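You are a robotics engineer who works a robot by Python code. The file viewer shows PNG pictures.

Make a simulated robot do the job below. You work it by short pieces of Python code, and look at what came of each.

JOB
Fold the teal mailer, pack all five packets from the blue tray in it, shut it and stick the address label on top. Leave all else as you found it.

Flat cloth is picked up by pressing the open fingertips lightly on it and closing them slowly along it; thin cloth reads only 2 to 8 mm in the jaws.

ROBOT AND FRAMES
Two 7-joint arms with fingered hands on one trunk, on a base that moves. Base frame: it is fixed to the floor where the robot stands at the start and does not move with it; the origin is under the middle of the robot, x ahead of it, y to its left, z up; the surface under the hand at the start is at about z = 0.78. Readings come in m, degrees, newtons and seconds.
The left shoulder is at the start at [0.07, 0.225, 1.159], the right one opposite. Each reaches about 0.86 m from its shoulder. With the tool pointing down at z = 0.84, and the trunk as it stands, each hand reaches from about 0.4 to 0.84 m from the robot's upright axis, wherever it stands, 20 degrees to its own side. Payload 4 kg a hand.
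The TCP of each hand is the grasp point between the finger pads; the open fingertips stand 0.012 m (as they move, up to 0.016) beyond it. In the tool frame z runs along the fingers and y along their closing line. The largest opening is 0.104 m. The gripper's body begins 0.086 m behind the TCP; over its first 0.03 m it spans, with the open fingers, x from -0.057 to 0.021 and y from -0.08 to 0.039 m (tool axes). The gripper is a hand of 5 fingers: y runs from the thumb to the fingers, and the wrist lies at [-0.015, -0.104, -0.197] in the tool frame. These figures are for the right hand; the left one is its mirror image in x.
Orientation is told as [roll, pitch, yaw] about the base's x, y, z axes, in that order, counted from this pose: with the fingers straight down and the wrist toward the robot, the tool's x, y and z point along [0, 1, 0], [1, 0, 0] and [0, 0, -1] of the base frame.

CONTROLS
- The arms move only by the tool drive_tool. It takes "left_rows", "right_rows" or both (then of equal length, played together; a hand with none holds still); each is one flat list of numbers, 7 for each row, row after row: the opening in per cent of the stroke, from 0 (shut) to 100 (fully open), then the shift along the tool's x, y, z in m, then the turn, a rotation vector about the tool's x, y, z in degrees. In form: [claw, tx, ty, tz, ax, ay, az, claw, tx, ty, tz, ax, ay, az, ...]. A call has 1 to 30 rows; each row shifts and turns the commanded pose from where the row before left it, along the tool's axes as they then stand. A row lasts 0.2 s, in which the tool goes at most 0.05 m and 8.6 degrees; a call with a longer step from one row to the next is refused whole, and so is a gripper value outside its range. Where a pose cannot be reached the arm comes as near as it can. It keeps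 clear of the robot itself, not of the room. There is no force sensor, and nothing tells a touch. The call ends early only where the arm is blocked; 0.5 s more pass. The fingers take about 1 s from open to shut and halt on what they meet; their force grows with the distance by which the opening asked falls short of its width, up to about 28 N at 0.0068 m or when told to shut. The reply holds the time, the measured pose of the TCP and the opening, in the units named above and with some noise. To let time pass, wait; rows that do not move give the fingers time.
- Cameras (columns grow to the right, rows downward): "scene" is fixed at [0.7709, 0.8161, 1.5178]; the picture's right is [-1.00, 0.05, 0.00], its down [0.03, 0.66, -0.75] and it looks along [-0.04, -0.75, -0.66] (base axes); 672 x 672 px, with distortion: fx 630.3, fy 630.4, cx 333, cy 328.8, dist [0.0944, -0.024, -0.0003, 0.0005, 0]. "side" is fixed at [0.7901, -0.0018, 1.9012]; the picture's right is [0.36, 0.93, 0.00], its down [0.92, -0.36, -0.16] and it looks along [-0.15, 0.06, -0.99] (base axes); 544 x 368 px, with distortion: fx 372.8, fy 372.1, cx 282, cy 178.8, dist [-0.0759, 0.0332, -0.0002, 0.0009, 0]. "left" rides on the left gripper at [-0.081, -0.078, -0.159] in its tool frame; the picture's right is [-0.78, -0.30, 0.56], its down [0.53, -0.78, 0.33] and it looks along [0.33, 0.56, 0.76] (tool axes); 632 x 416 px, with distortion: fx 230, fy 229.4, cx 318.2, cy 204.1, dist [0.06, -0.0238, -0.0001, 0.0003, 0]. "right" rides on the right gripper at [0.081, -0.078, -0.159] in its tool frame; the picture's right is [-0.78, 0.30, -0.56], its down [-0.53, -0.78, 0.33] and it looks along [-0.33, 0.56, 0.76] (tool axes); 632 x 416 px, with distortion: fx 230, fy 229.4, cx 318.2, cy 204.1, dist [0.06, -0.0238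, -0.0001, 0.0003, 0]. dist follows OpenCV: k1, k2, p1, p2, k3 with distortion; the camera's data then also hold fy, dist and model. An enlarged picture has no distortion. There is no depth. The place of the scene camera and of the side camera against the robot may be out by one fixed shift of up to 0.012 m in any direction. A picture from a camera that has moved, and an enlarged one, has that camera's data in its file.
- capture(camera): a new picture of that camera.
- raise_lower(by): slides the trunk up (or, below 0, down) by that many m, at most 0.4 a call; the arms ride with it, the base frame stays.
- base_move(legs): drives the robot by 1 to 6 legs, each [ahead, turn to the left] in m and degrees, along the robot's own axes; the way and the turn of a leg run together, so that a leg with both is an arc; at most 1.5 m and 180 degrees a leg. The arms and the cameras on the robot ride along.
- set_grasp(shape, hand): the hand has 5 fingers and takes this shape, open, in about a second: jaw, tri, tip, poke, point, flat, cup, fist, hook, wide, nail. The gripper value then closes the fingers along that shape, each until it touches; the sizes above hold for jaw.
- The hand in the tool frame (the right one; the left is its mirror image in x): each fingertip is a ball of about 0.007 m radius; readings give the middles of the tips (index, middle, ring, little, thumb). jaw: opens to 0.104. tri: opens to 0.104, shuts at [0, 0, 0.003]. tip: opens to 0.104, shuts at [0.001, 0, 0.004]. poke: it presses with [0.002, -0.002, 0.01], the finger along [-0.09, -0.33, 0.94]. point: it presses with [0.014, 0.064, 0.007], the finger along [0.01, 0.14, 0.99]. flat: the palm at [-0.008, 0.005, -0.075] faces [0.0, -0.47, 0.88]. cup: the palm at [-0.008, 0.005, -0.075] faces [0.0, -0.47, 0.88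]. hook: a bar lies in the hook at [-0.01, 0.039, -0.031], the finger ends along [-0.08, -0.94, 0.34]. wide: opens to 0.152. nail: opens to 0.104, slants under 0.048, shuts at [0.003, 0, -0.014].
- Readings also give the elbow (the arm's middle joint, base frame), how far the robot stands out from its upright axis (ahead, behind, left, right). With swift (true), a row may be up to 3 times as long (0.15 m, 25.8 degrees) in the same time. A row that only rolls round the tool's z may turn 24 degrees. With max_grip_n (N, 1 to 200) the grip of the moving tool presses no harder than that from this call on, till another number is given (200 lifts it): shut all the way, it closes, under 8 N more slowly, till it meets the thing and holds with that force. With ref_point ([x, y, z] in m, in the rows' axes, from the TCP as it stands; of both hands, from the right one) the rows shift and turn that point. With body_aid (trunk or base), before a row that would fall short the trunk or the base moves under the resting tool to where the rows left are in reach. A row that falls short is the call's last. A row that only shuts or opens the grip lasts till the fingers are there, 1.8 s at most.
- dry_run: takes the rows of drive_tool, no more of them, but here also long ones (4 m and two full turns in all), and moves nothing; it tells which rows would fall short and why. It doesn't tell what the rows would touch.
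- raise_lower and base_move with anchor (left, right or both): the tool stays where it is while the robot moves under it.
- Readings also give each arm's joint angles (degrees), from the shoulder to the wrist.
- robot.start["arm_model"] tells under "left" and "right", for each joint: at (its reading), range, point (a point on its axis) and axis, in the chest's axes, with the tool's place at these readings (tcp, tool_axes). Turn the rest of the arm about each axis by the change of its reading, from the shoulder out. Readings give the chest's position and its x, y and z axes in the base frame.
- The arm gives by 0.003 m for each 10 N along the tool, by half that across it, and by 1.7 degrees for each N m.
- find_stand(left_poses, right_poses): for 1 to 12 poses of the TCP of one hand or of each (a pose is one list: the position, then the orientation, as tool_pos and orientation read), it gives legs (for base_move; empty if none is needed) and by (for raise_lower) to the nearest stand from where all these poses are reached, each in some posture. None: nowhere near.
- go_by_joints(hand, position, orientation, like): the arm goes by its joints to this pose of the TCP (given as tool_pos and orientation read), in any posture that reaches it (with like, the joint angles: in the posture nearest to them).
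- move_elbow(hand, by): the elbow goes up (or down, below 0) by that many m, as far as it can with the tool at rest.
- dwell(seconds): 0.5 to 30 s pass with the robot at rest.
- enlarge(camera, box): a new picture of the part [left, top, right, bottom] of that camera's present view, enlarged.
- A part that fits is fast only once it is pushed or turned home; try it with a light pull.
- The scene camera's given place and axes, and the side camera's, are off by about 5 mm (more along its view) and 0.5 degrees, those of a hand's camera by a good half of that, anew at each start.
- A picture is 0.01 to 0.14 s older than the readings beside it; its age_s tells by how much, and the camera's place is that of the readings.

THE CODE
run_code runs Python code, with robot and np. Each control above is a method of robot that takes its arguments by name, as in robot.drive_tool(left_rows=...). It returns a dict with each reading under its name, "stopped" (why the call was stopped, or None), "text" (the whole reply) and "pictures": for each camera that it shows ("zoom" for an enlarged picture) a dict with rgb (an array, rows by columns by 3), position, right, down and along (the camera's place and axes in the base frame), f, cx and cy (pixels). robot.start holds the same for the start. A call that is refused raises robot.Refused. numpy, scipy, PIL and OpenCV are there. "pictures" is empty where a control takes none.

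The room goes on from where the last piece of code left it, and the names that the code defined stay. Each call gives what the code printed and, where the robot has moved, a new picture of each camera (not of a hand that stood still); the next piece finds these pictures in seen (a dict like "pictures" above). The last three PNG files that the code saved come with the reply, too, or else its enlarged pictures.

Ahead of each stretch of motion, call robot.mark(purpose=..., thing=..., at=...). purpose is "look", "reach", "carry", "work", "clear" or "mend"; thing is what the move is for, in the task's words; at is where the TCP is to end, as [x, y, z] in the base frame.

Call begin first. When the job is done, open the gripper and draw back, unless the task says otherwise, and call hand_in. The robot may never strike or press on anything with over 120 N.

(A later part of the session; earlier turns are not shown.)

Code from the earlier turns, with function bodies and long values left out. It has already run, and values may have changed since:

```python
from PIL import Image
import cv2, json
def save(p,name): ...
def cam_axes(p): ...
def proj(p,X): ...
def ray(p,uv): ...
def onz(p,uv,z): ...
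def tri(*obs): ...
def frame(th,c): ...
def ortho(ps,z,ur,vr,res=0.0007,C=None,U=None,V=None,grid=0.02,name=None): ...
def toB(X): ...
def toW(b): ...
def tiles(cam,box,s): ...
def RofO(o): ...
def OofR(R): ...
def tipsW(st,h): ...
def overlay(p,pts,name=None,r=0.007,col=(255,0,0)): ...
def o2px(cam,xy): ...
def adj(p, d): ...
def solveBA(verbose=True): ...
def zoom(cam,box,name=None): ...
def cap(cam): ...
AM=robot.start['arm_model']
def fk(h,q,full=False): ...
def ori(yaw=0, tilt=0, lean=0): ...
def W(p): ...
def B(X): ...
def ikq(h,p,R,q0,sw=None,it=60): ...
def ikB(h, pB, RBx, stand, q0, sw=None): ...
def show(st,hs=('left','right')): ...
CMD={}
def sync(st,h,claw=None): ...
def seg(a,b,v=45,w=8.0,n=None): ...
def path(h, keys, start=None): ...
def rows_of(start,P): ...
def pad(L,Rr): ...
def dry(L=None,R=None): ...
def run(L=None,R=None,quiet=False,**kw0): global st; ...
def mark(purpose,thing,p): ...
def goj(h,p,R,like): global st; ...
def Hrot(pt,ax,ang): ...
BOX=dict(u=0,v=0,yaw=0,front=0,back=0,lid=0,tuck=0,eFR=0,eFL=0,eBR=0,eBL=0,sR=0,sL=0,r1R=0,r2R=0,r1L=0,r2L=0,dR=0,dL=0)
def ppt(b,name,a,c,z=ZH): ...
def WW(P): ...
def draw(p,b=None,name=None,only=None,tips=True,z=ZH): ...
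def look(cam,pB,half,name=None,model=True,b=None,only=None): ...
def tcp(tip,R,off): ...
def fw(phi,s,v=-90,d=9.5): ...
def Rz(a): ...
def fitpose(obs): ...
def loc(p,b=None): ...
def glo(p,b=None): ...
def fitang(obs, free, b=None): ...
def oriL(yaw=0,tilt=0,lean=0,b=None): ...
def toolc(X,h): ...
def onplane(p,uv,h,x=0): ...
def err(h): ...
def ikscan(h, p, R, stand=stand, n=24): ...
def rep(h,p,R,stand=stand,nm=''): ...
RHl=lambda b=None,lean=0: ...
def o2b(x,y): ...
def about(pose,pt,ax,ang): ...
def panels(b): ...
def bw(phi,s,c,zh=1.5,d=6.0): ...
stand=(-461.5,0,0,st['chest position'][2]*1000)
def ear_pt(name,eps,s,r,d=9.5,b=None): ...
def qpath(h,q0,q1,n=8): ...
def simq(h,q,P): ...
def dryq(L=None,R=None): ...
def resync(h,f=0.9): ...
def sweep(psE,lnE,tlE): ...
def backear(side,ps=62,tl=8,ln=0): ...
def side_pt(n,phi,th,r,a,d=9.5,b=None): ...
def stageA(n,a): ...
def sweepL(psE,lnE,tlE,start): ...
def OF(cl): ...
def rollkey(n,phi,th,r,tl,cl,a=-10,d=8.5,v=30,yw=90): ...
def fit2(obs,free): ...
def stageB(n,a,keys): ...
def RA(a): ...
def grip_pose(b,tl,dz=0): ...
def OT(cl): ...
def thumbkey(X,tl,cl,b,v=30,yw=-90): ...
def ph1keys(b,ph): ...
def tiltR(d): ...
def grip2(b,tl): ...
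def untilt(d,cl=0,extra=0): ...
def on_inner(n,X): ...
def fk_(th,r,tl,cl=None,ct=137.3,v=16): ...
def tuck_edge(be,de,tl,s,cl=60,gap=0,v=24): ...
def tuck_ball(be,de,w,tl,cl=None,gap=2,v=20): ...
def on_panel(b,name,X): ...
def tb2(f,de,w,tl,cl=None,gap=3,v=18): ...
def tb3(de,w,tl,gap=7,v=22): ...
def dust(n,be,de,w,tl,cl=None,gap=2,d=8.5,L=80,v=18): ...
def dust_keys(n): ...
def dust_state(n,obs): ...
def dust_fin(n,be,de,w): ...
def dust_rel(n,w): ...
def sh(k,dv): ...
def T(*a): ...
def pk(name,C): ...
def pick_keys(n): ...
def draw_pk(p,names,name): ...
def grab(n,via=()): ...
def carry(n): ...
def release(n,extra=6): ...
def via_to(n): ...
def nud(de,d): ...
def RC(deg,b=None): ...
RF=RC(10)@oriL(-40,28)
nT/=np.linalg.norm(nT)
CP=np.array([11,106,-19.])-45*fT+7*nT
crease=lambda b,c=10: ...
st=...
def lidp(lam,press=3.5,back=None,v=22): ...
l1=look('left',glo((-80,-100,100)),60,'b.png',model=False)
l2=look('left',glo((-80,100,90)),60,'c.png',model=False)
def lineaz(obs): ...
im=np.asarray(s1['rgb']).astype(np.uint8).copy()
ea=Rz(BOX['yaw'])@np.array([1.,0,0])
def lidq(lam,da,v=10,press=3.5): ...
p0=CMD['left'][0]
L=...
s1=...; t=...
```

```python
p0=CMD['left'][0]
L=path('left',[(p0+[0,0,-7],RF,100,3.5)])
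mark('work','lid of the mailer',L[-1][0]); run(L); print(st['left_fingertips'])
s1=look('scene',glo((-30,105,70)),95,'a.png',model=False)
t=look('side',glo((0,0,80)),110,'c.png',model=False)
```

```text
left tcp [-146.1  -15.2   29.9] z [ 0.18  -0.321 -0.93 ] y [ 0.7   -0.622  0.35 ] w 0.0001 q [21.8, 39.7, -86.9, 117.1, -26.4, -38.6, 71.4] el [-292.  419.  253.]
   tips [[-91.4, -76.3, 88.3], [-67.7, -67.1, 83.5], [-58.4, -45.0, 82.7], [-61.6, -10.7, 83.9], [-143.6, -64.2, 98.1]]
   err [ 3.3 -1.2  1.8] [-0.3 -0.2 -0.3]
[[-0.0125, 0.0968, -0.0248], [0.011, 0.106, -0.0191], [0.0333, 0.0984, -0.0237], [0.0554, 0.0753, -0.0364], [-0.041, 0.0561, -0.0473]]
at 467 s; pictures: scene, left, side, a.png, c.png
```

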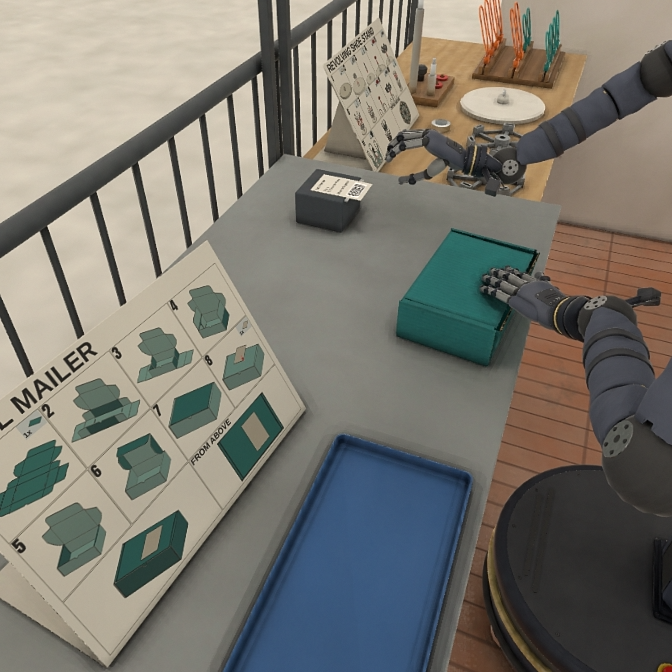

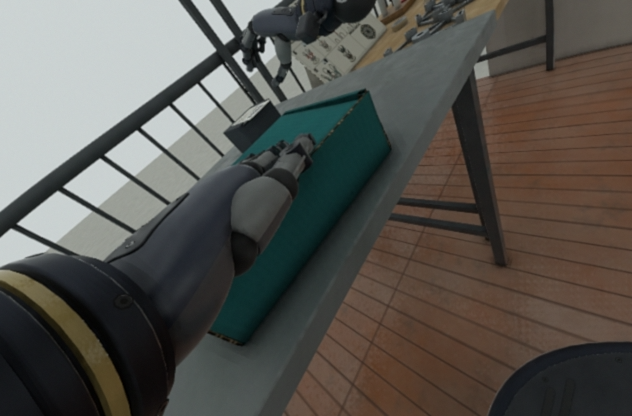

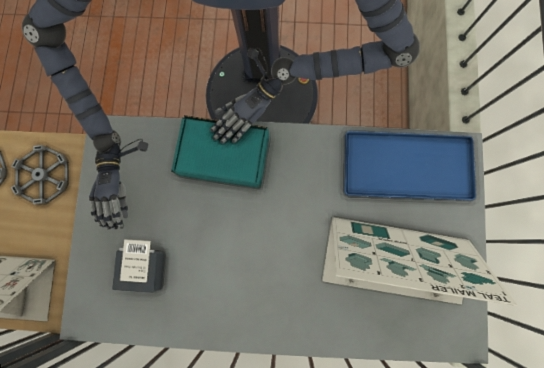

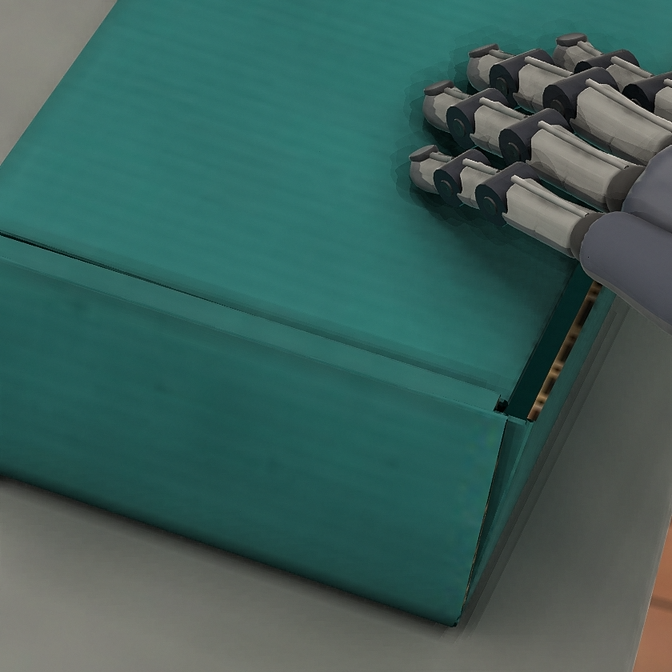

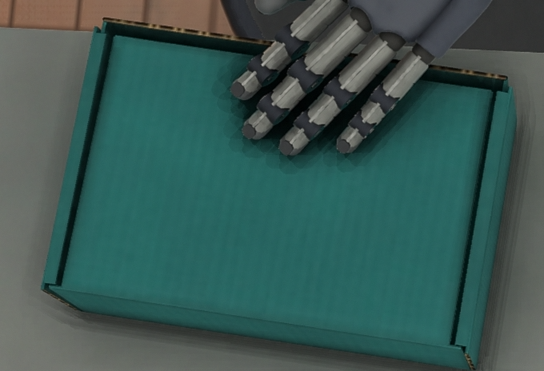

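```python
p0=CMD['left'][0]; PH=p0.copy()
L=path('left',[(p0+[0,0,22],RF,100,7)])
mark('clear','lid of the mailer',L[-1][0]); run(L); print(st['left_fingertips'])
s1=look('scene',glo((-30,105,70)),95,'a.png',model=False)
t=look('side',glo((0,0,80)),110,'c.png',model=False)
```

```text
left tcp [-146.8  -15.2   49.6] z [ 0.179 -0.315 -0.932] y [ 0.705 -0.619  0.345] w 0.0001 q [24.3, 40.5, -88.2, 120.8, -23.7, -41.6, 70.5] el [-285.  425.  258.]
   tips [[-91.6, -76.3, 107.5], [-67.0, -67.6, 104.3], [-62.6, -43.6, 94.2], [-62.3, -10.5, 103.4], [-143.9, -64.5, 117.6]]
   err [ 2.5 -1.2 -0.5] [ 0.  -0.   0.1]
[[-0.0125, 0.0968, -0.0248], [0.011, 0.1076, -0.0201], [0.0324, 0.0924, -0.0175], [0.0554, 0.0753, -0.0364], [-0.041, 0.0561, -0.0473]]
at 469 s; pictures: scene, left, side, a.png, c.png
```

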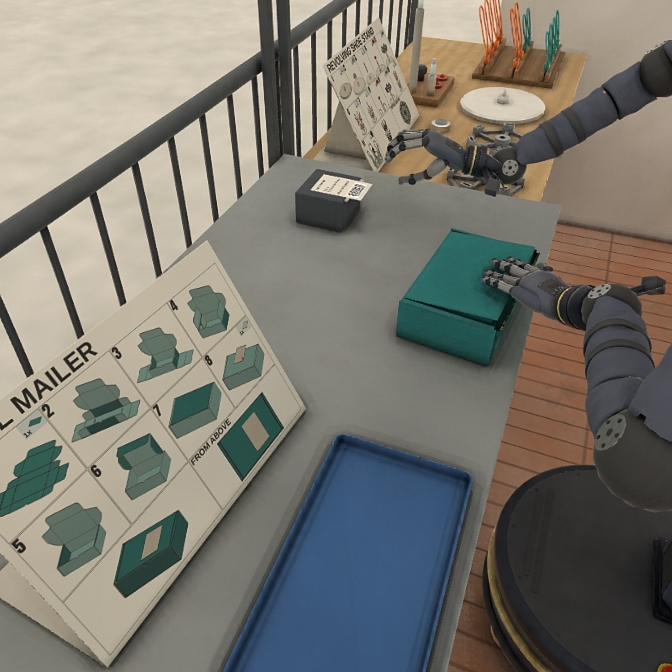

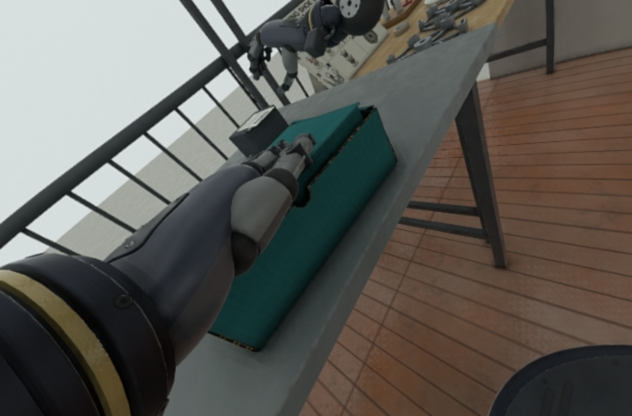

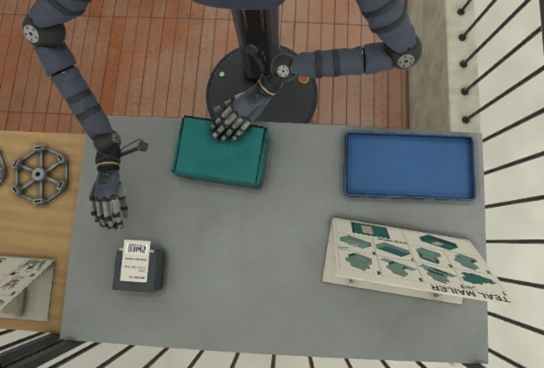

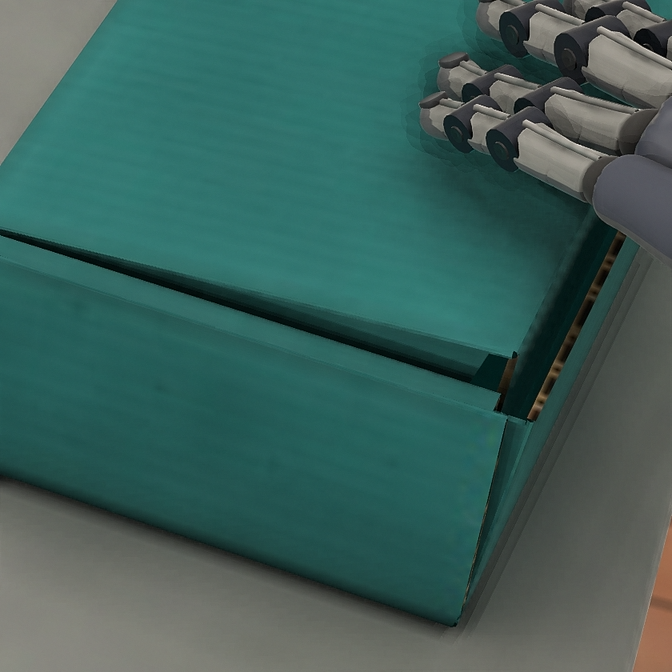

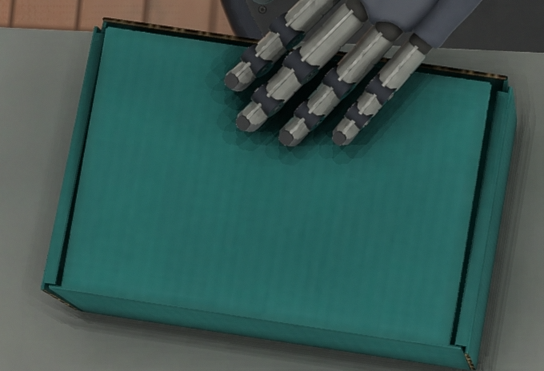

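```python
p0=CMD['left'][0]
L=path('left',[(p0+[0,0,22],RF,100,8)])
mark('clear','lid of the mailer',L[-1][0]); run(L); print(st['left_fingertips'],st['left_width'])
s1=look('scene',glo((-30,105,70)),95,'a.png',model=False)
t=look('side',glo((0,0,80)),110,'c.png',model=False)
```

```text
left tcp [-145.2  -15.4   72.7] z [ 0.179 -0.315 -0.932] y [ 0.705 -0.619  0.345] w 0.0001 q [26.3, 41.4, -88.1, 124.9, -19.8, -44.6, 68.1] el [-279.  432.  266.]
   tips [[-89.9, -75.4, 127.4], [-65.4, -67.8, 127.4], [-58.8, -43.6, 125.7], [-60.6, -10.7, 126.5], [-142.2, -64.7, 140.7]]
   err [ 4.2 -1.4  0.6] [ 0.  -0.   0.1]
[[-0.0113, 0.095, -0.0221], [0.011, 0.1076, -0.0201], [0.0331, 0.0967, -0.025], [0.0554, 0.0753, -0.0364], [-0.041, 0.0561, -0.0473]] 0.0001
at 470 s; pictures: scene, left, side, a.png, c.png
```

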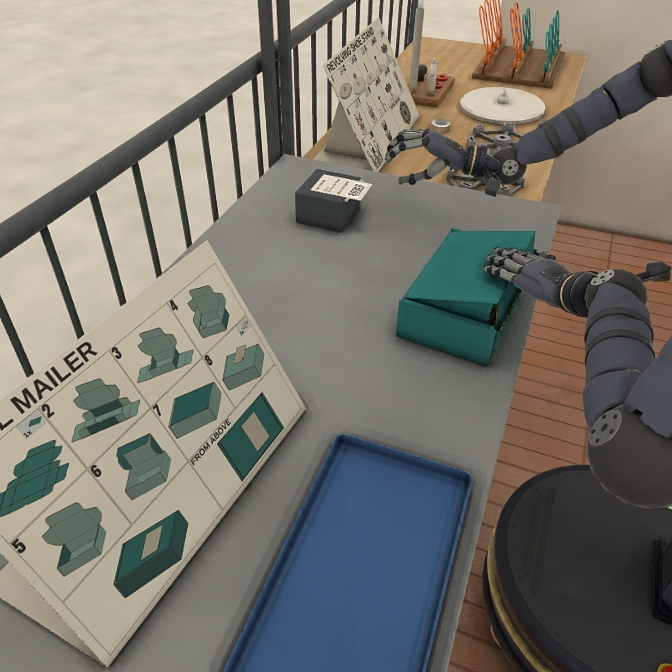

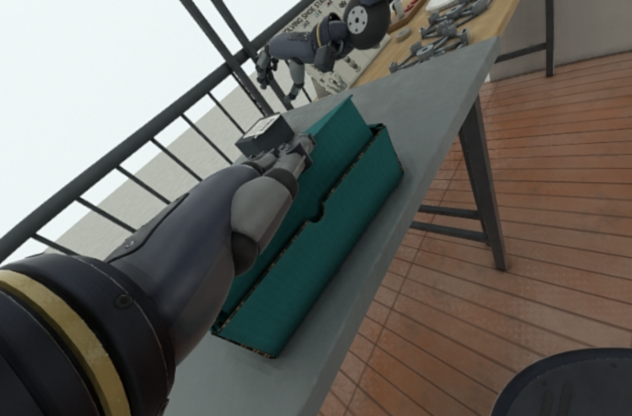

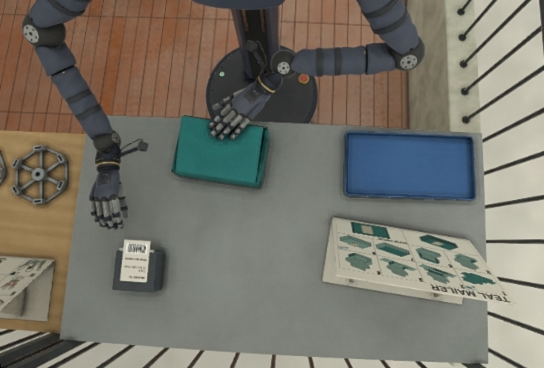

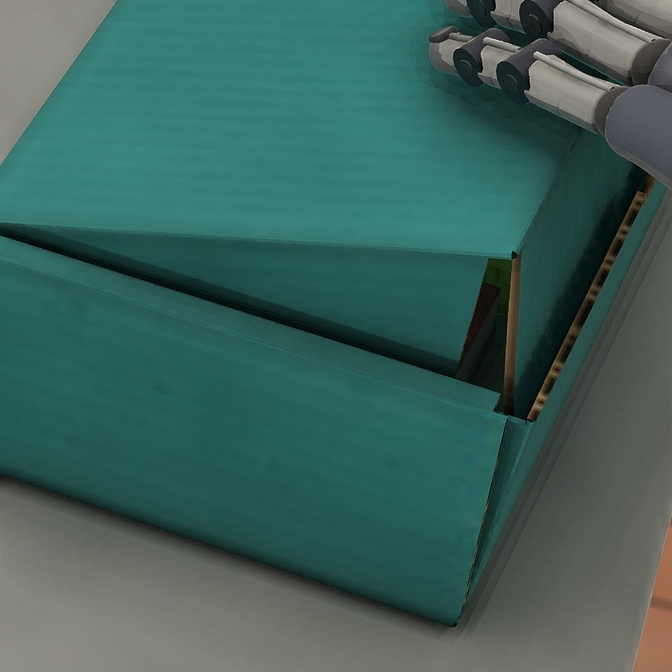

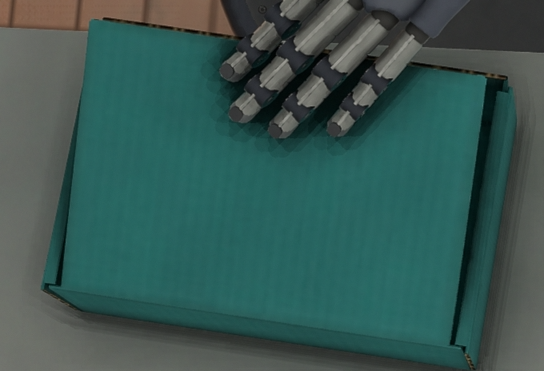

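```python
bb=dict(BOX,back=90,lid=73,front=84)
s1=look('scene',glo((0,105,80)),110,'a.png',model=False)
s2=look('scene',glo((0,-105,100)),110,'b.png',model=False)
t1=look('side',glo((0,0,90)),110,'c.png',model=False)
```

```text
at 470 s; pictures: a.png, b.png, c.png
```

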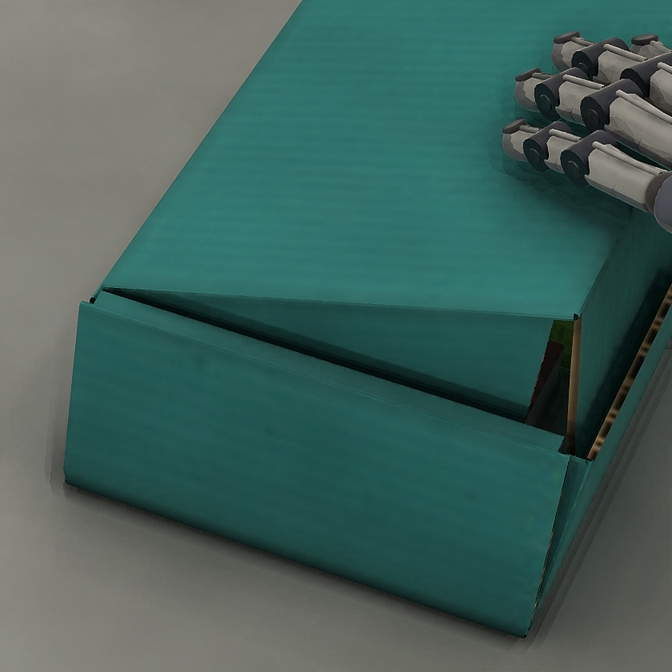

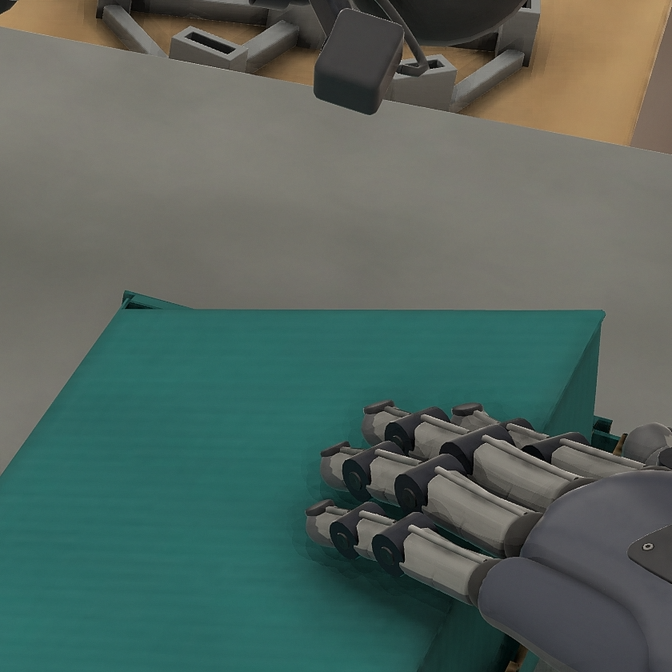

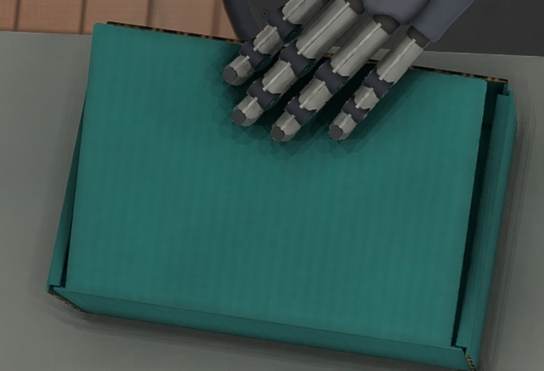

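```python
obs=[(s1,(104,289),'lid',160,118,0),(s1,(575,315),'lid',319,118,0),(s2,(603,311),'lid',319,-118,0),(t1,(93,23),'lid',319,-118,0),(t1,(486,79),'lid',319,118,0),(t1,(67,286),'lid',160,-118,0),(t1,(453,346),'lid',160,118,0)]
r=fitang(obs,['back','lid'],dict(BOX,back=90,lid=73))
mark('work','lid of the mailer',CMD['left'][0])
st=robot.dwell(seconds=20); print(st['left_fingertips']); show(st,['left'])
s1=look('scene',glo((0,105,80)),110,'a.png',model=False)
```

```text
{'back': np.float64(93.1), 'lid': np.float64(70.8)} res mm [ 0.9  0.3  1.8  1.  -0.9 -0.8 -0.8  1.1  0.1 -0.6 -0.9  2.4 -0.2 -1.4]
[[-0.0117, 0.0969, -0.0258], [0.011, 0.1054, -0.0188], [0.0331, 0.0967, -0.025], [0.0554, 0.0753, -0.0364], [-0.041, 0.0561, -0.0473]]
left tcp [-145.3  -15.6   72.9] z [ 0.178 -0.319 -0.931] y [ 0.705 -0.619  0.347] w 0.0001 q [26.2, 41.4, -88.1, 124.9, -20.0, -44.4, 68.2] el [-279.  432.  266.]
   tips [[-89.7, -75.7, 131.9], [-66.9, -66.9, 125.7], [-58.9, -43.7, 125.9], [-60.7, -10.8, 126.6], [-142.4, -64.7, 141.1]]
at 490 s; pictures: scene, side, a.png
```

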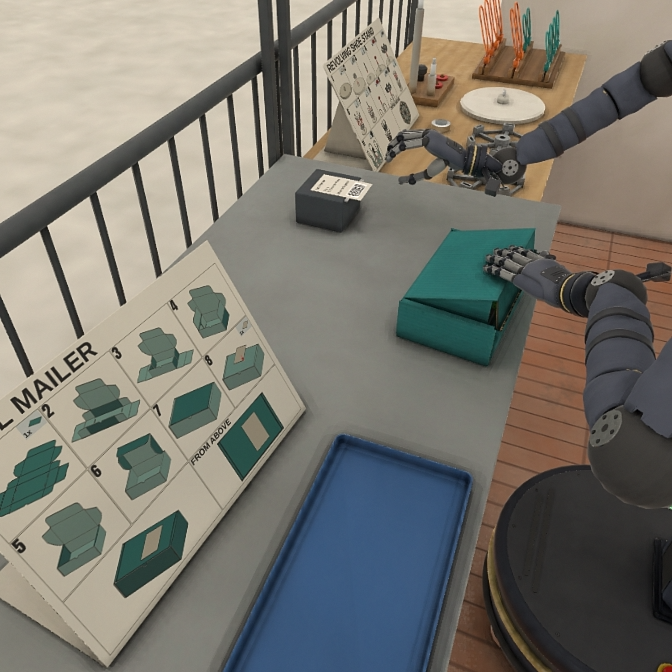

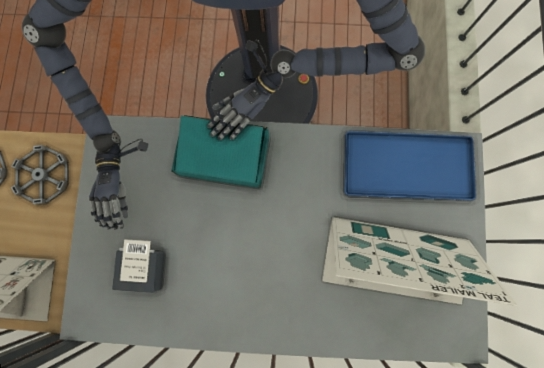

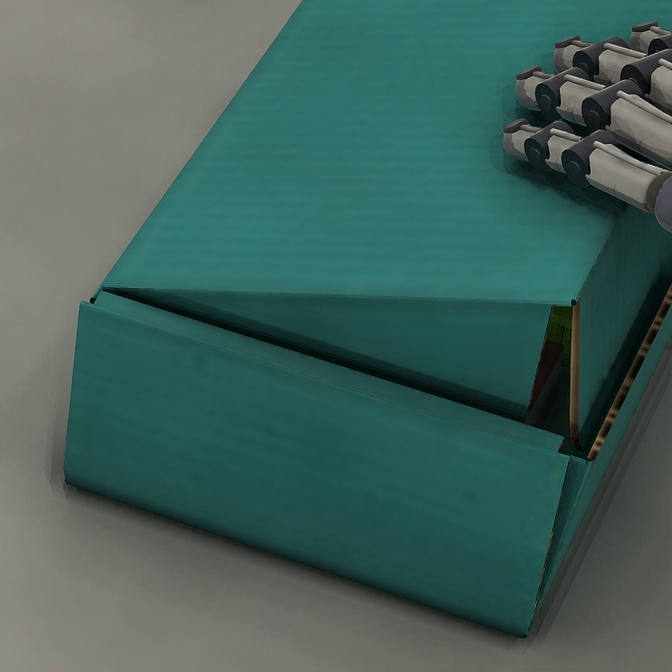

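```python
L=path('left',[lidq(66,1,18,0),lidq(58,0,20,0),lidq(50,0,22,0)])
print(len(L),np.round(CMD['left'][0]),[np.round(P[0]) for P in L]); t=dry(L)
if 'every row' in t:
    mark('mend','lid of the mailer',L[-1][0]); run(L); print(st['left_fingertips'])
    s1=look('scene',glo((0,105,100)),110,'a.png',model=False)
    s2=look('scene',glo((0,-105,120)),110,'b.png',model=False)
    t1=look('side',glo((0,0,100)),120,'c.png',model=False)
```

```text
6 [-149.  -14.   72.] [array([-144.,  -14.,   85.]), array([-138.,  -15.,   99.]), array([-133.,  -15.,  108.]), array([-128.,  -16.,  118.]), array([-121.,  -16.,  127.]), array([-114.,  -17.,  136.])]
dry 6 rows: every row is in reach
left fingertips at the last pose, as now bent (base frame): [[0.448, -0.101, 0.975], [0.472, -0.102, 0.968], [0.489, -0.086, 0.968], [0.501, -0.055, 0.969], [0.405, -0.069, 0.983]]
left tcp [-110.6  -18.7  134.6] z [ 0.177 -0.315 -0.932] y [ 0.706 -0.62   0.344] w 0.0962 q [37.2, 41.7, -86.6, 131.0, -5.0, -50.1, 63.8] el [-236.  435.  287.]
   tips [[-55.1, -77.9, 193.2], [-31.7, -70.1, 188.5], [-24.0, -46.9, 187.4], [-25.9, -14.1, 188.2], [-107.5, -68.0, 202.6]]
   err [ 3.2 -2.1 -1. ] [-0.   0.1  0. ]
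[[-0.0111, 0.096, -0.0261], [0.0111, 0.106, -0.0201], [0.0331, 0.0967, -0.025], [0.0554, 0.0753, -0.0364], [-0.041, 0.0561, -0.0473]]
at 492 s; pictures: scene, left, side, a.png, b.png, c.png
```

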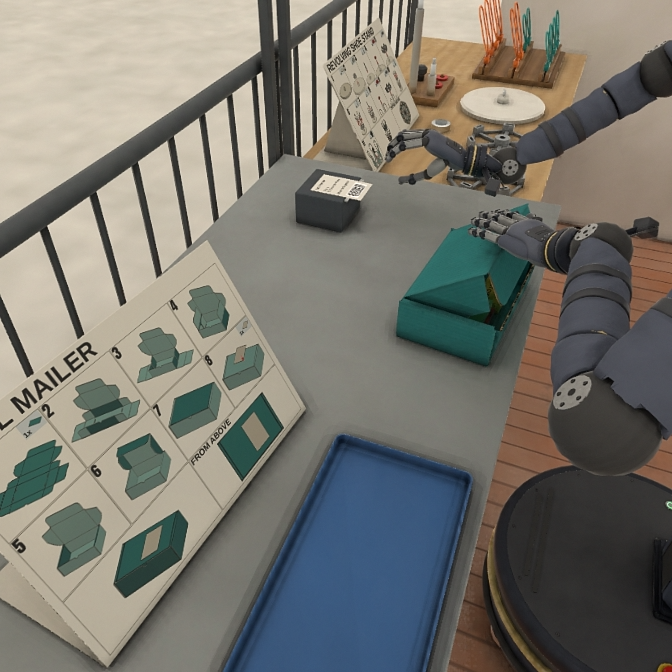

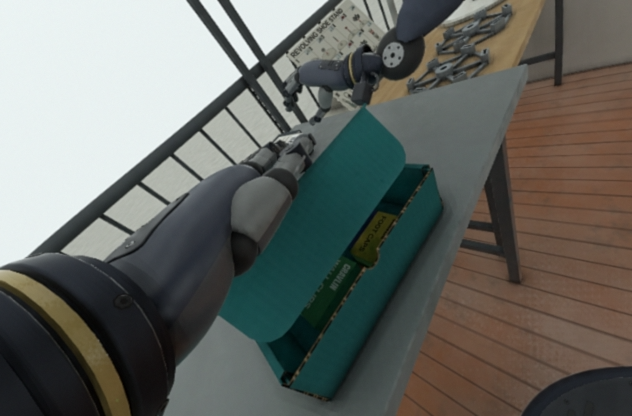

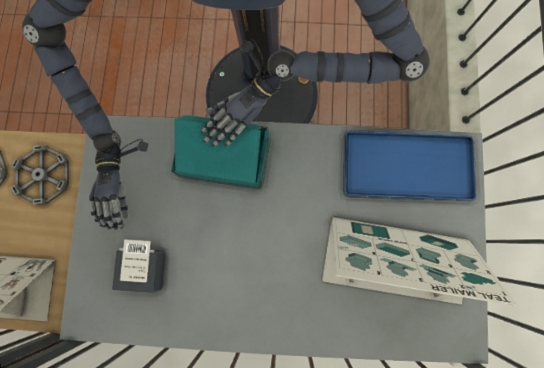

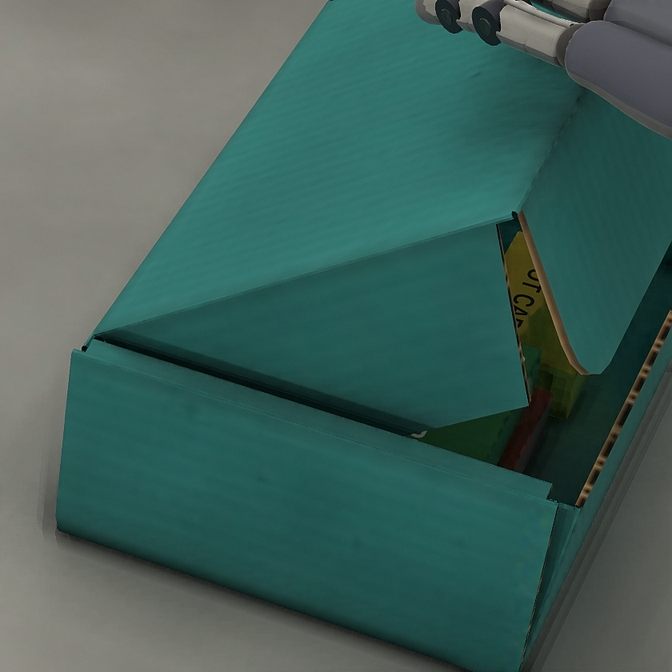

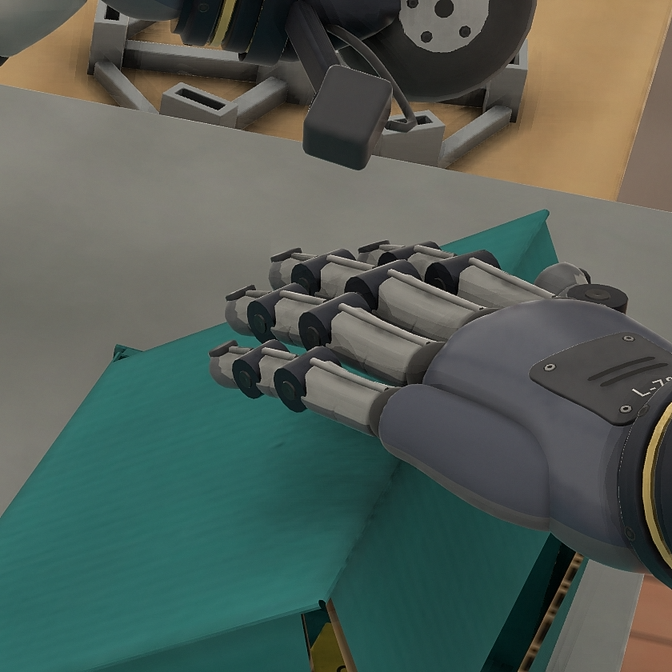

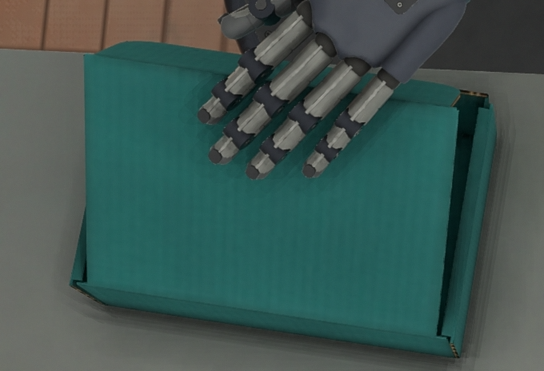

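```python
obs=[(s1,(96,335),'lid',160,118,0),(s1,(515,212),'lid',319,118,0),(s2,(547,211),'lid',319,-118,0),(t1,(84,54),'lid',319,-118,0),(t1,(457,110),'lid',319,118,0),(t1,(87,281),'lid',160,-118,0),(t1,(438,335),'lid',160,118,0)]
r=fitang(obs,['back','lid'],dict(BOX,back=90,lid=53)); BOX.update(r)
l1=look('left',glo((-80,0,100)),150,'a.png',only=['tuck','front','lid'])
s3=look('scene',glo((-75,105,115)),60,'b.png',only=['tuck','front','lid'])
print('crease',np.round(loc(crease(BOX)),1),'tip',np.round(loc(ppt(BOX,'tuck',392,0,0)),1),np.round(loc(ppt(BOX,'tuck',392,0,3)),1),'wall',np.round(loc(ppt(BOX,'front',-159.5,0,3)),1))
```

```text
{'back': np.float64(93.3), 'lid': np.float64(50.6)} res mm [ 0.6  1.1  1.2  1.1 -1.3 -1.1 -1.   1.3  0.9 -2.   0.5  2.6  0.2 -0.9]
crease [-51.9  10.  175.5] tip [-85.    0.  108.5] [-82.3   0.  107.2] wall [-87.3  -0.   79.3]
at 492 s; pictures: a.png, b.png
```

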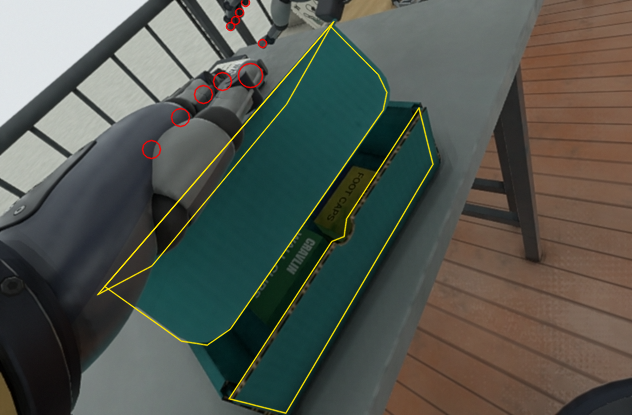

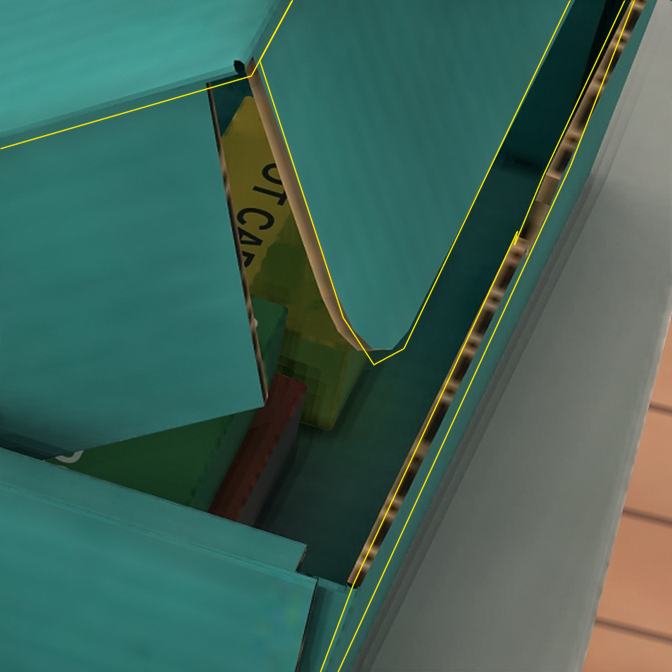

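```python
TR=np.array([[11.6,96.3,-25],[-10.6,106.3,-20],[-33.5,97.5,-24.5],[-55.4,75.3,-36.4],[41,56.1,-47.3]])
def blade(a,z,p,yaw=40,c=3):
    R=RC(-p)@oriL(yaw,28); return (tcp(glo((a,c,z)),R,TR[2]),R,100)
for yaw in (30,40,50):
  for p in (0,10):
    for (a,z) in [(-72,94),(-128,135)]:
        P=blade(a,z,p,yaw)
        for du in (0,-100):
            sd=(stand[0]+du,0,0,stand[3]); o=ikscan('right',P[0],P[1],sd)
            print(yaw,p,a,du,[(round(m),np.round(q).astype(int).tolist(),np.round(e).astype(int).tolist()) for m,q,e in o[:1]])
P=blade(-72,94,10)
print([np.round(loc(P[0]+P[1]@x)).tolist() for x in TR],'cam',np.round(P[0]+P[1]@np.array([81,-78,-159])),'wrist',np.round(P[0]+P[1]@np.array([-15,-104,-197])))
print(AM['right']['range'])
```

```text
30 0 -72 0 [(25, [-40, 18, -31, 119, -47, -15, 43], [-582, -316, 245])]
30 0 -72 -100 [(31, [-20, 20, -34, 113, -26, -23, 33], [-586, -329, 200])]
30 0 -128 0 [(17, [-49, 22, -35, 127, -65, -19, 57], [-617, -338, 285])]
30 0 -128 -100 [(19, [-34, 17, -30, 125, -23, -24, 20], [-656, -309, 225])]
30 10 -72 0 [(34, [21, 38, -109, 110, -70, -72, 103], [-301, -414, 244])]
30 10 -72 -100 [(39, [-17, 23, -40, 105, -72, -19, 78], [-567, -343, 200])]
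30 10 -128 0 [(25, [18, 39, -114, 119, -73, -81, 96], [-316, -418, 242])]
30 10 -128 -100 [(27, [-38, 9, -24, 117, -22, -6, 10], [-677, -266, 229])]
40 0 -72 0 [(24, [-35, 29, -32, 120, -23, -12, 27], [-546, -374, 248])]
40 0 -72 -100 [(31, [-8, 37, -47, 113, -25, -21, 48], [-517, -411, 227])]
40 0 -128 0 [(15, [-50, 26, -28, 129, -19, -11, 13], [-610, -360, 291])]
40 0 -128 -100 [(19, [-20, 38, -43, 125, -27, -25, 43], [-568, -418, 242])]
40 10 -72 0 [(32, [23, 45, -107, 112, -74, -59, 104], [-303, -446, 270])]
40 10 -72 -100 [(39, [-18, 26, -33, 105, -37, -5, 42], [-568, -357, 206])]
40 10 -128 0 [(22, [23, 46, -116, 122, -75, -69, 97], [-306, -451, 274])]
40 10 -128 -100 [(26, [-30, 25, -30, 118, -22, -8, 20], [-628, -356, 228])]
50 0 -72 0 [(25, [-22, 44, -43, 119, -32, -10, 48], [-472, -446, 267])]
50 0 -72 -100 [(34, [7, 48, -62, 110, -32, -14, 67], [-452, -458, 269])]
50 0 -128 0 [(14, [-38, 44, -37, 130, -31, -12, 39], [-529, -446, 296])]
50 0 -128 -100 [(20, [-5, 51, -55, 124, -26, -19, 54], [-500, -471, 279])]
50 10 -72 0 [(32, [-31, 33, -31, 112, -36, 3, 35], [-522, -396, 248])]
50 10 -72 -100 [(40, [-8, 37, -42, 104, -37, -2, 51], [-516, -414, 229])]
50 10 -128 0 [(21, [-44, 34, -28, 123, -22, 2, 16], [-572, -401, 285])]
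50 10 -128 -100 [(26, [-19, 41, -39, 118, -29, -7, 39], [-561, -430, 250])]
[[-102.0, 37.0, 89.0], [-79.0, 27.0, 93.0], [-72.0, 3.0, 94.0], [-77.0, -30.0, 93.0], [-155.0, 30.0, 80.0]] cam [-349.  -77.   88.] wrist [-330. -179.  114.]
[[-66.0, 170.0], [-23.0, 147.0], [-147.0, 147.0], [2.0, 144.0], [-164.0, 164.0], [-115.0, 115.0], [-172.0, 172.0]]
at 492 s; pictures: none, as the robot has not moved
```

```python
def bl(a,c,z,yaw=40,p=10,v=45): return blade(a,z,p,yaw,c)[:3]+(v,)
keys=[bl(110,-235,150,22,14),bl(-20,-215,130,34,12),bl(-112,-165,108),bl(-132,-90,98),bl(-124,-25,95,v=35),bl(-104,3,94,v=25)]
Rr=path('right',keys,start=(CMD['right'][0],CMD['right'][1],100.))
q=np.array(st['right_joint angles'])
for (qq,e,m),P in zip(simq('right',q,Rr),Rr):
    f=lambda x: np.round(loc(P[0]+P[1]@np.array(x,float))).astype(int).tolist()
    print('ring',f(TR[2]),'idx',f(TR[0]),'th',f(TR[4]),'cam',f([81,-78,-159]),'heel',f([20,-52,-100]),np.round(qq).astype(int).tolist(),round(e,4),round(m))
t=dry(None,Rr)
```

```text
ring [244, -242, 207] idx [229, -200, 206] th [180, -186, 185] cam [8, -203, 140] heel [88, -241, 128] [34, 55, -76, 83, 90, 41, -26] 0.0 61
ring [211, -241, 194] idx [195, -198, 191] th [145, -185, 173] cam [-29, -205, 136] heel [50, -243, 122] [30, 59, -76, 90, 93, 41, -31] 0.0 54
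ring [178, -239, 179] idx [161, -197, 176] th [110, -185, 160] cam [-65, -207, 133] heel [14, -245, 116] [27, 62, -77, 95, 96, 42, -36] 0.0 49
ring [144, -237, 165] idx [127, -195, 161] th [75, -184, 147] cam [-101, -209, 130] heel [-23, -247, 110] [24, 65, -78, 100, 99, 43, -41] 0.0 44
ring [110, -235, 150] idx [92, -194, 146] th [40, -184, 133] cam [-137, -211, 126] heel [-59, -248, 104] [21, 68, -80, 105, 101, 45, -45] 0.0 39
ring [67, -228, 143] idx [47, -188, 139] th [-6, -182, 127] cam [-181, -221, 122] heel [-101, -254, 100] [17, 71, -82, 107, 94, 47, -43] 0.0 37
ring [24, -222, 137] idx [1, -183, 131] th [-53, -181, 120] cam [-224, -232, 118] heel [-143, -259, 96] [14, 73, -85, 109, 88, 49, -41] 0.0 35
ring [-20, -215, 130] idx [-46, -178, 124] th [-99, -180, 114] cam [-267, -242, 115] heel [-184, -264, 91] [11, 75, -88, 110, 82, 51, -40] 0.0 34
ring [-51, -198, 123] idx [-78, -163, 117] th [-131, -166, 107] cam [-297, -234, 110] heel [-214, -253, 86] [9, 74, -90, 111, 80, 53, -42] 0.0 33
ring [-81, -182, 115] idx [-109, -147, 110] th [-163, -152, 101] cam [-326, -226, 106] heel [-243, -243, 81] [7, 73, -92, 112, 79, 54, -45] 0.0 32
ring [-112, -165, 108] idx [-142, -131, 103] th [-195, -138, 94] cam [-355, -217, 102] heel [-272, -232, 76] [4, 71, -94, 112, 77, 55, -48] 0.0 32
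ring [-122, -127, 103] idx [-152, -94, 98] th [-205, -101, 89] cam [-365, -180, 97] heel [-282, -194, 71] [3, 66, -93, 114, 81, 55, -56] 0.0 30
ring [-132, -90, 98] idx [-162, -56, 93] th [-215, -63, 84] cam [-375, -142, 92] heel [-292, -157, 66] [2, 61, -93, 114, 84, 55, -63] 0.0 30
ring [-128, -57, 96] idx [-158, -24, 91] th [-211, -31, 83] cam [-371, -110, 91] heel [-288, -124, 65] [2, 56, -92, 114, 89, 54, -69] 0.0 30
ring [-124, -25, 95] idx [-154, 9, 90] th [-207, 2, 81] cam [-367, -77, 89] heel [-284, -92, 63] [2, 51, -91, 113, 93, 53, -75] 0.0 31
ring [-114, -11, 94] idx [-144, 23, 89] th [-197, 16, 81] cam [-357, -63, 89] heel [-274, -78, 63] [3, 49, -90, 113, 95, 52, -77] 0.0 31
ring [-104, 3, 94] idx [-134, 37, 89] th [-187, 30, 80] cam [-347, -49, 88] heel [-264, -64, 62] [4, 47, -89, 113, 98, 51, -79] 0.0 31
dry 17 rows: every row is in reach
right fingertips at the last pose, as now bent (base frame): [[0.348, -0.009, 0.808], [0.351, -0.026, 0.81], [0.352, -0.043, 0.815], [0.348, -0.057, 0.827], [0.303, -0.027, 0.776]]
at 492 s; pictures: scene, side
```

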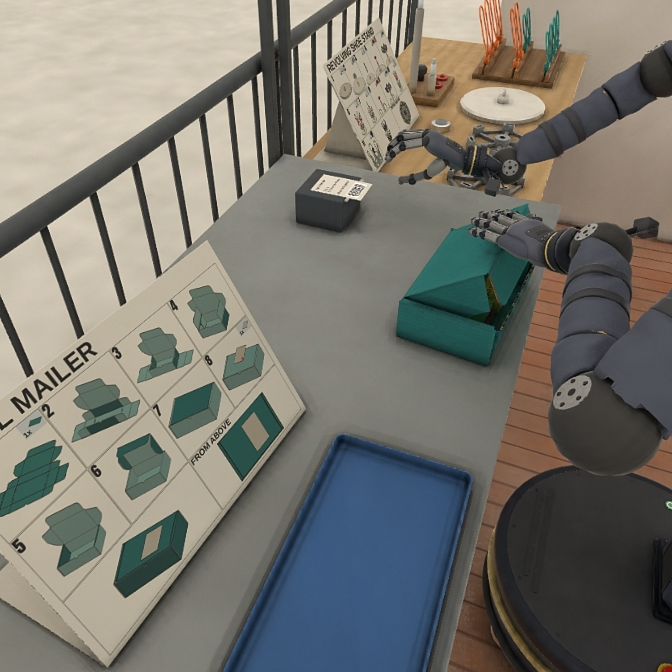

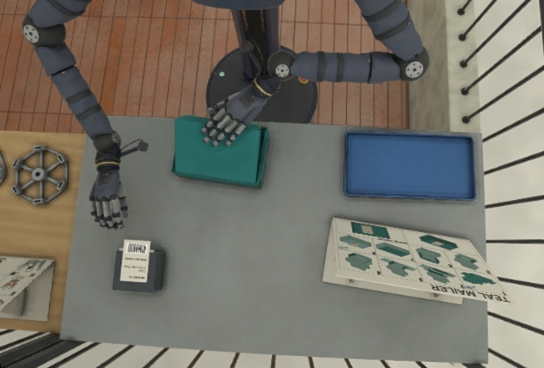

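```python
mark('mend','tuck flap of the mailer',Rr[-1][0])
st=robot.set_grasp(shape='flat',hand='right'); CMD['right']=(CMD['right'][0],CMD['right'][1],100.)
keys[-1]=bl(-106,3,94,v=25)
Rr=path('right',keys); run(None,Rr,max_grip_n=200); print(st['right_fingertips'])
for X in tipsW(st,'right'): print(np.round(loc(B(X)),1))
s3=look('scene',glo((-85,40,110)),90,'a.png',only=['tuck','front'])
l1=look('left',glo((-90,0,100)),110,'b.png',only=['tuck','front'])
r1=look('right',glo((-90,0,105)),110,'c.png',only=['tuck','front'])
```

```text
right tcp [-203.2  -58.    14.2] z [ 0.527  0.257 -0.81 ] y [0.628 0.525 0.575] w 0.0 q [3.3, 46.8, -88.9, 113.4, 98.5, 51.2, -80.6] el [-378. -451.  256.]
   tips [[-162.1, -3.8, 84.1], [-141.0, -17.8, 87.1], [-135.7, -39.4, 88.6], [-143.0, -72.1, 93.9], [-215.3, -8.4, 80.2]]
   err [ 0.7 -0.2  0.2] [-0.4  0.1 -0.2]
[[0.0124, 0.0944, -0.021], [-0.0114, 0.1021, -0.0159], [-0.0321, 0.0949, -0.0199], [-0.0551, 0.0762, -0.0364], [0.0396, 0.0564, -0.0471]]
[-134.    37.6   84.1]
[-111.9   25.2   87.1]
[-105.1    4.    88.6]
[-110.   -29.1   93.9]
[-186.8   29.2   80.2]
at 497 s; pictures: scene, right, side, a.png, b.png, c.png
```

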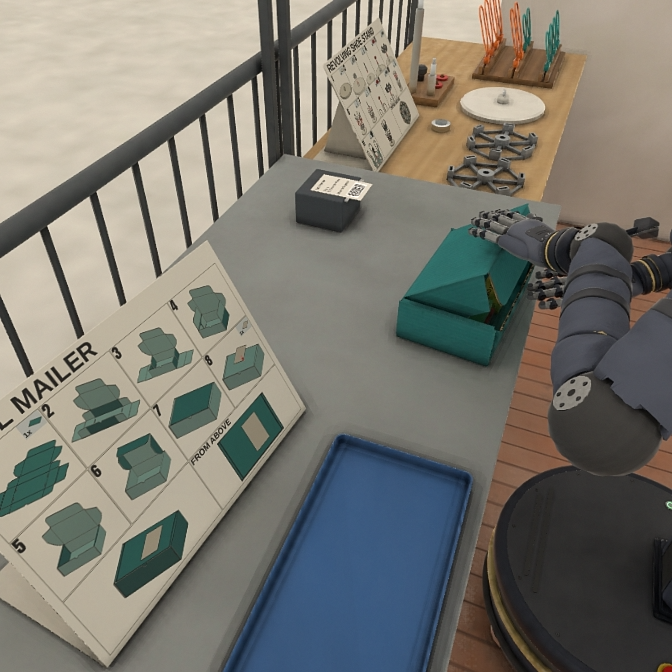

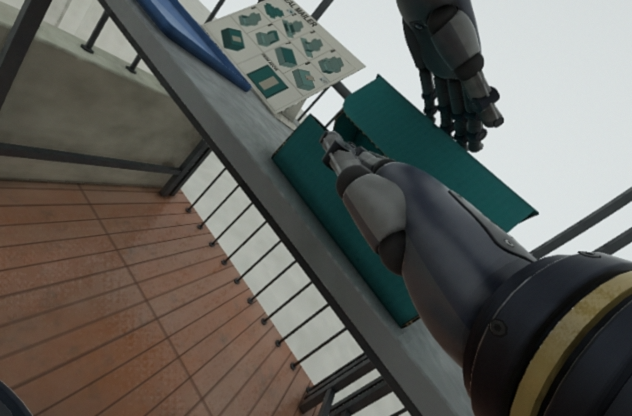

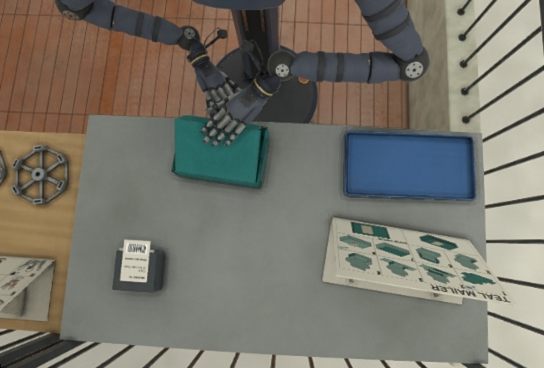

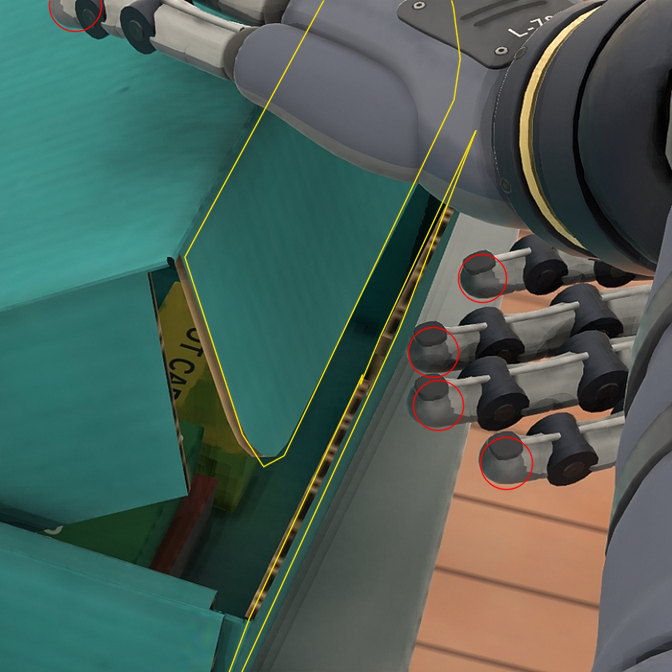

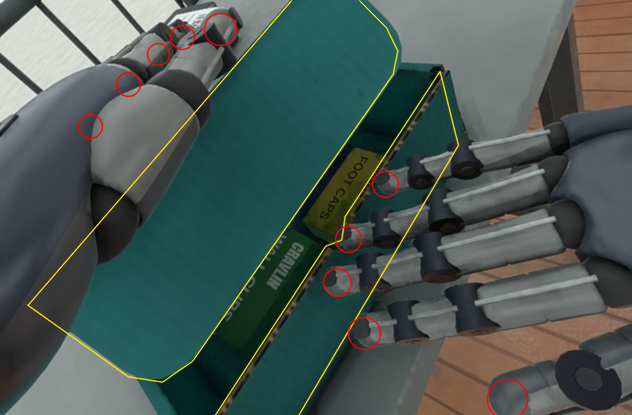

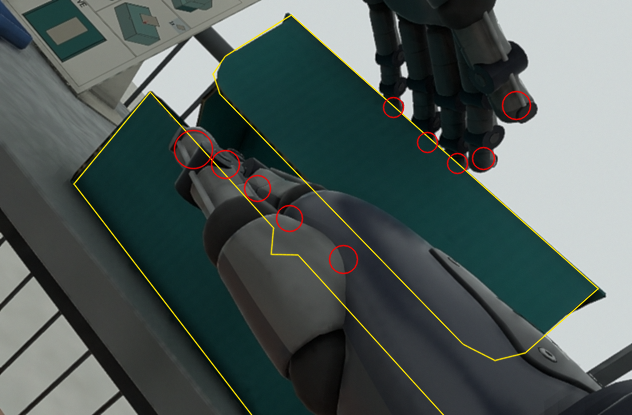

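```python
def cfg(be,ga,b=None):
    b=dict(BOX if b is None else b); b['lid']=180-b['back']-be; b['tuck']=90+be-ga; return b
# calibration of the left finger plane against the crease
cpw=np.array([-145.2,-15.4,72.7])+RF@CP; cr=crease(dict(BOX,back=93.1,lid=70.8)); nW=RF@nT
print('CP',np.round(loc(cpw),1),'crease',np.round(loc(cr),1),'gap',(cr-cpw)@nW)
cpw=B(st['left_tool_pos'])+RF@CP; print('CP now',np.round(loc(cpw),1))
for be in (36,40,42,44): print(be,np.round(loc(crease(cfg(be,be-10))),1),round((crease(cfg(be,30))-cpw)@nW,1),np.round(loc(ppt(cfg(be,be-10),'tuck',392,0,3)),1))
def under(be,ga,L=56,c=3):
    b=cfg(be,ga)
    if ga<78:
        E=loc(ppt(b,'tuck',392,c,3)); p=np.radians(10); X=E+15*np.array([np.cos(p),0,np.sin(p)])-8.5*np.array([-np.sin(p),0,np.cos(p)])
    else: X=loc(ppt(b,'tuck',319+L,c,3+7.5))
    return X
for be,ga in [(42,32),(42,45),(41,58),(37,70),(32,77),(32,79),(26,86),(20,91),(14,95)]:
    print(be,ga,'tuck',90+be-ga,np.round(under(be,ga),1),np.round(loc(crease(cfg(be,ga))),1))
```

```text
CP [-69.1  10.2 124.9] crease [-76.5  10.  125.8] gap 0.3974196036984328
CP now [-34.6   9.5 186.5]
36 [-52.   10.  175.4] 14.0 [-82.3   0.  107.1]
40 [-45.   10.  184.2] 4.1 [-80.1   0.  118.1]
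42 [-41.3  10.  188.4] -0.6 [-78.6   0.  123.6]
44 [-37.5  10.  192.4] -5.3 [-77.  -0. 129.]
42 32 tuck 100 [-62.4   3.  117.8] [-41.3  10.  188.4]
42 45 tuck 87 [-75.5   3.  127.8] [-41.3  10.  188.4]
41 58 tuck 73 [-87.9   3.  138.5] [-43.2  10.  186.3]
37 70 tuck 57 [-101.9    3.   143.4] [-50.3  10.  177.7]
32 77 tuck 45 [-112.4    3.   140.5] [-58.4  10.  166.2]
32 79 tuck 43 [-111.2    3.   144.6] [-58.4  10.  166.2]
26 86 tuck 30 [-121.2    3.   136.7] [-66.7  10.  151.6]
20 91 tuck 19 [-128.6    3.   126.2] [-73.4  10.  136.2]
14 95 tuck 9 [-133.9    3.   114.2] [-78.4  10.  120.2]
at 497 s; pictures: none, as the robot has not moved
```

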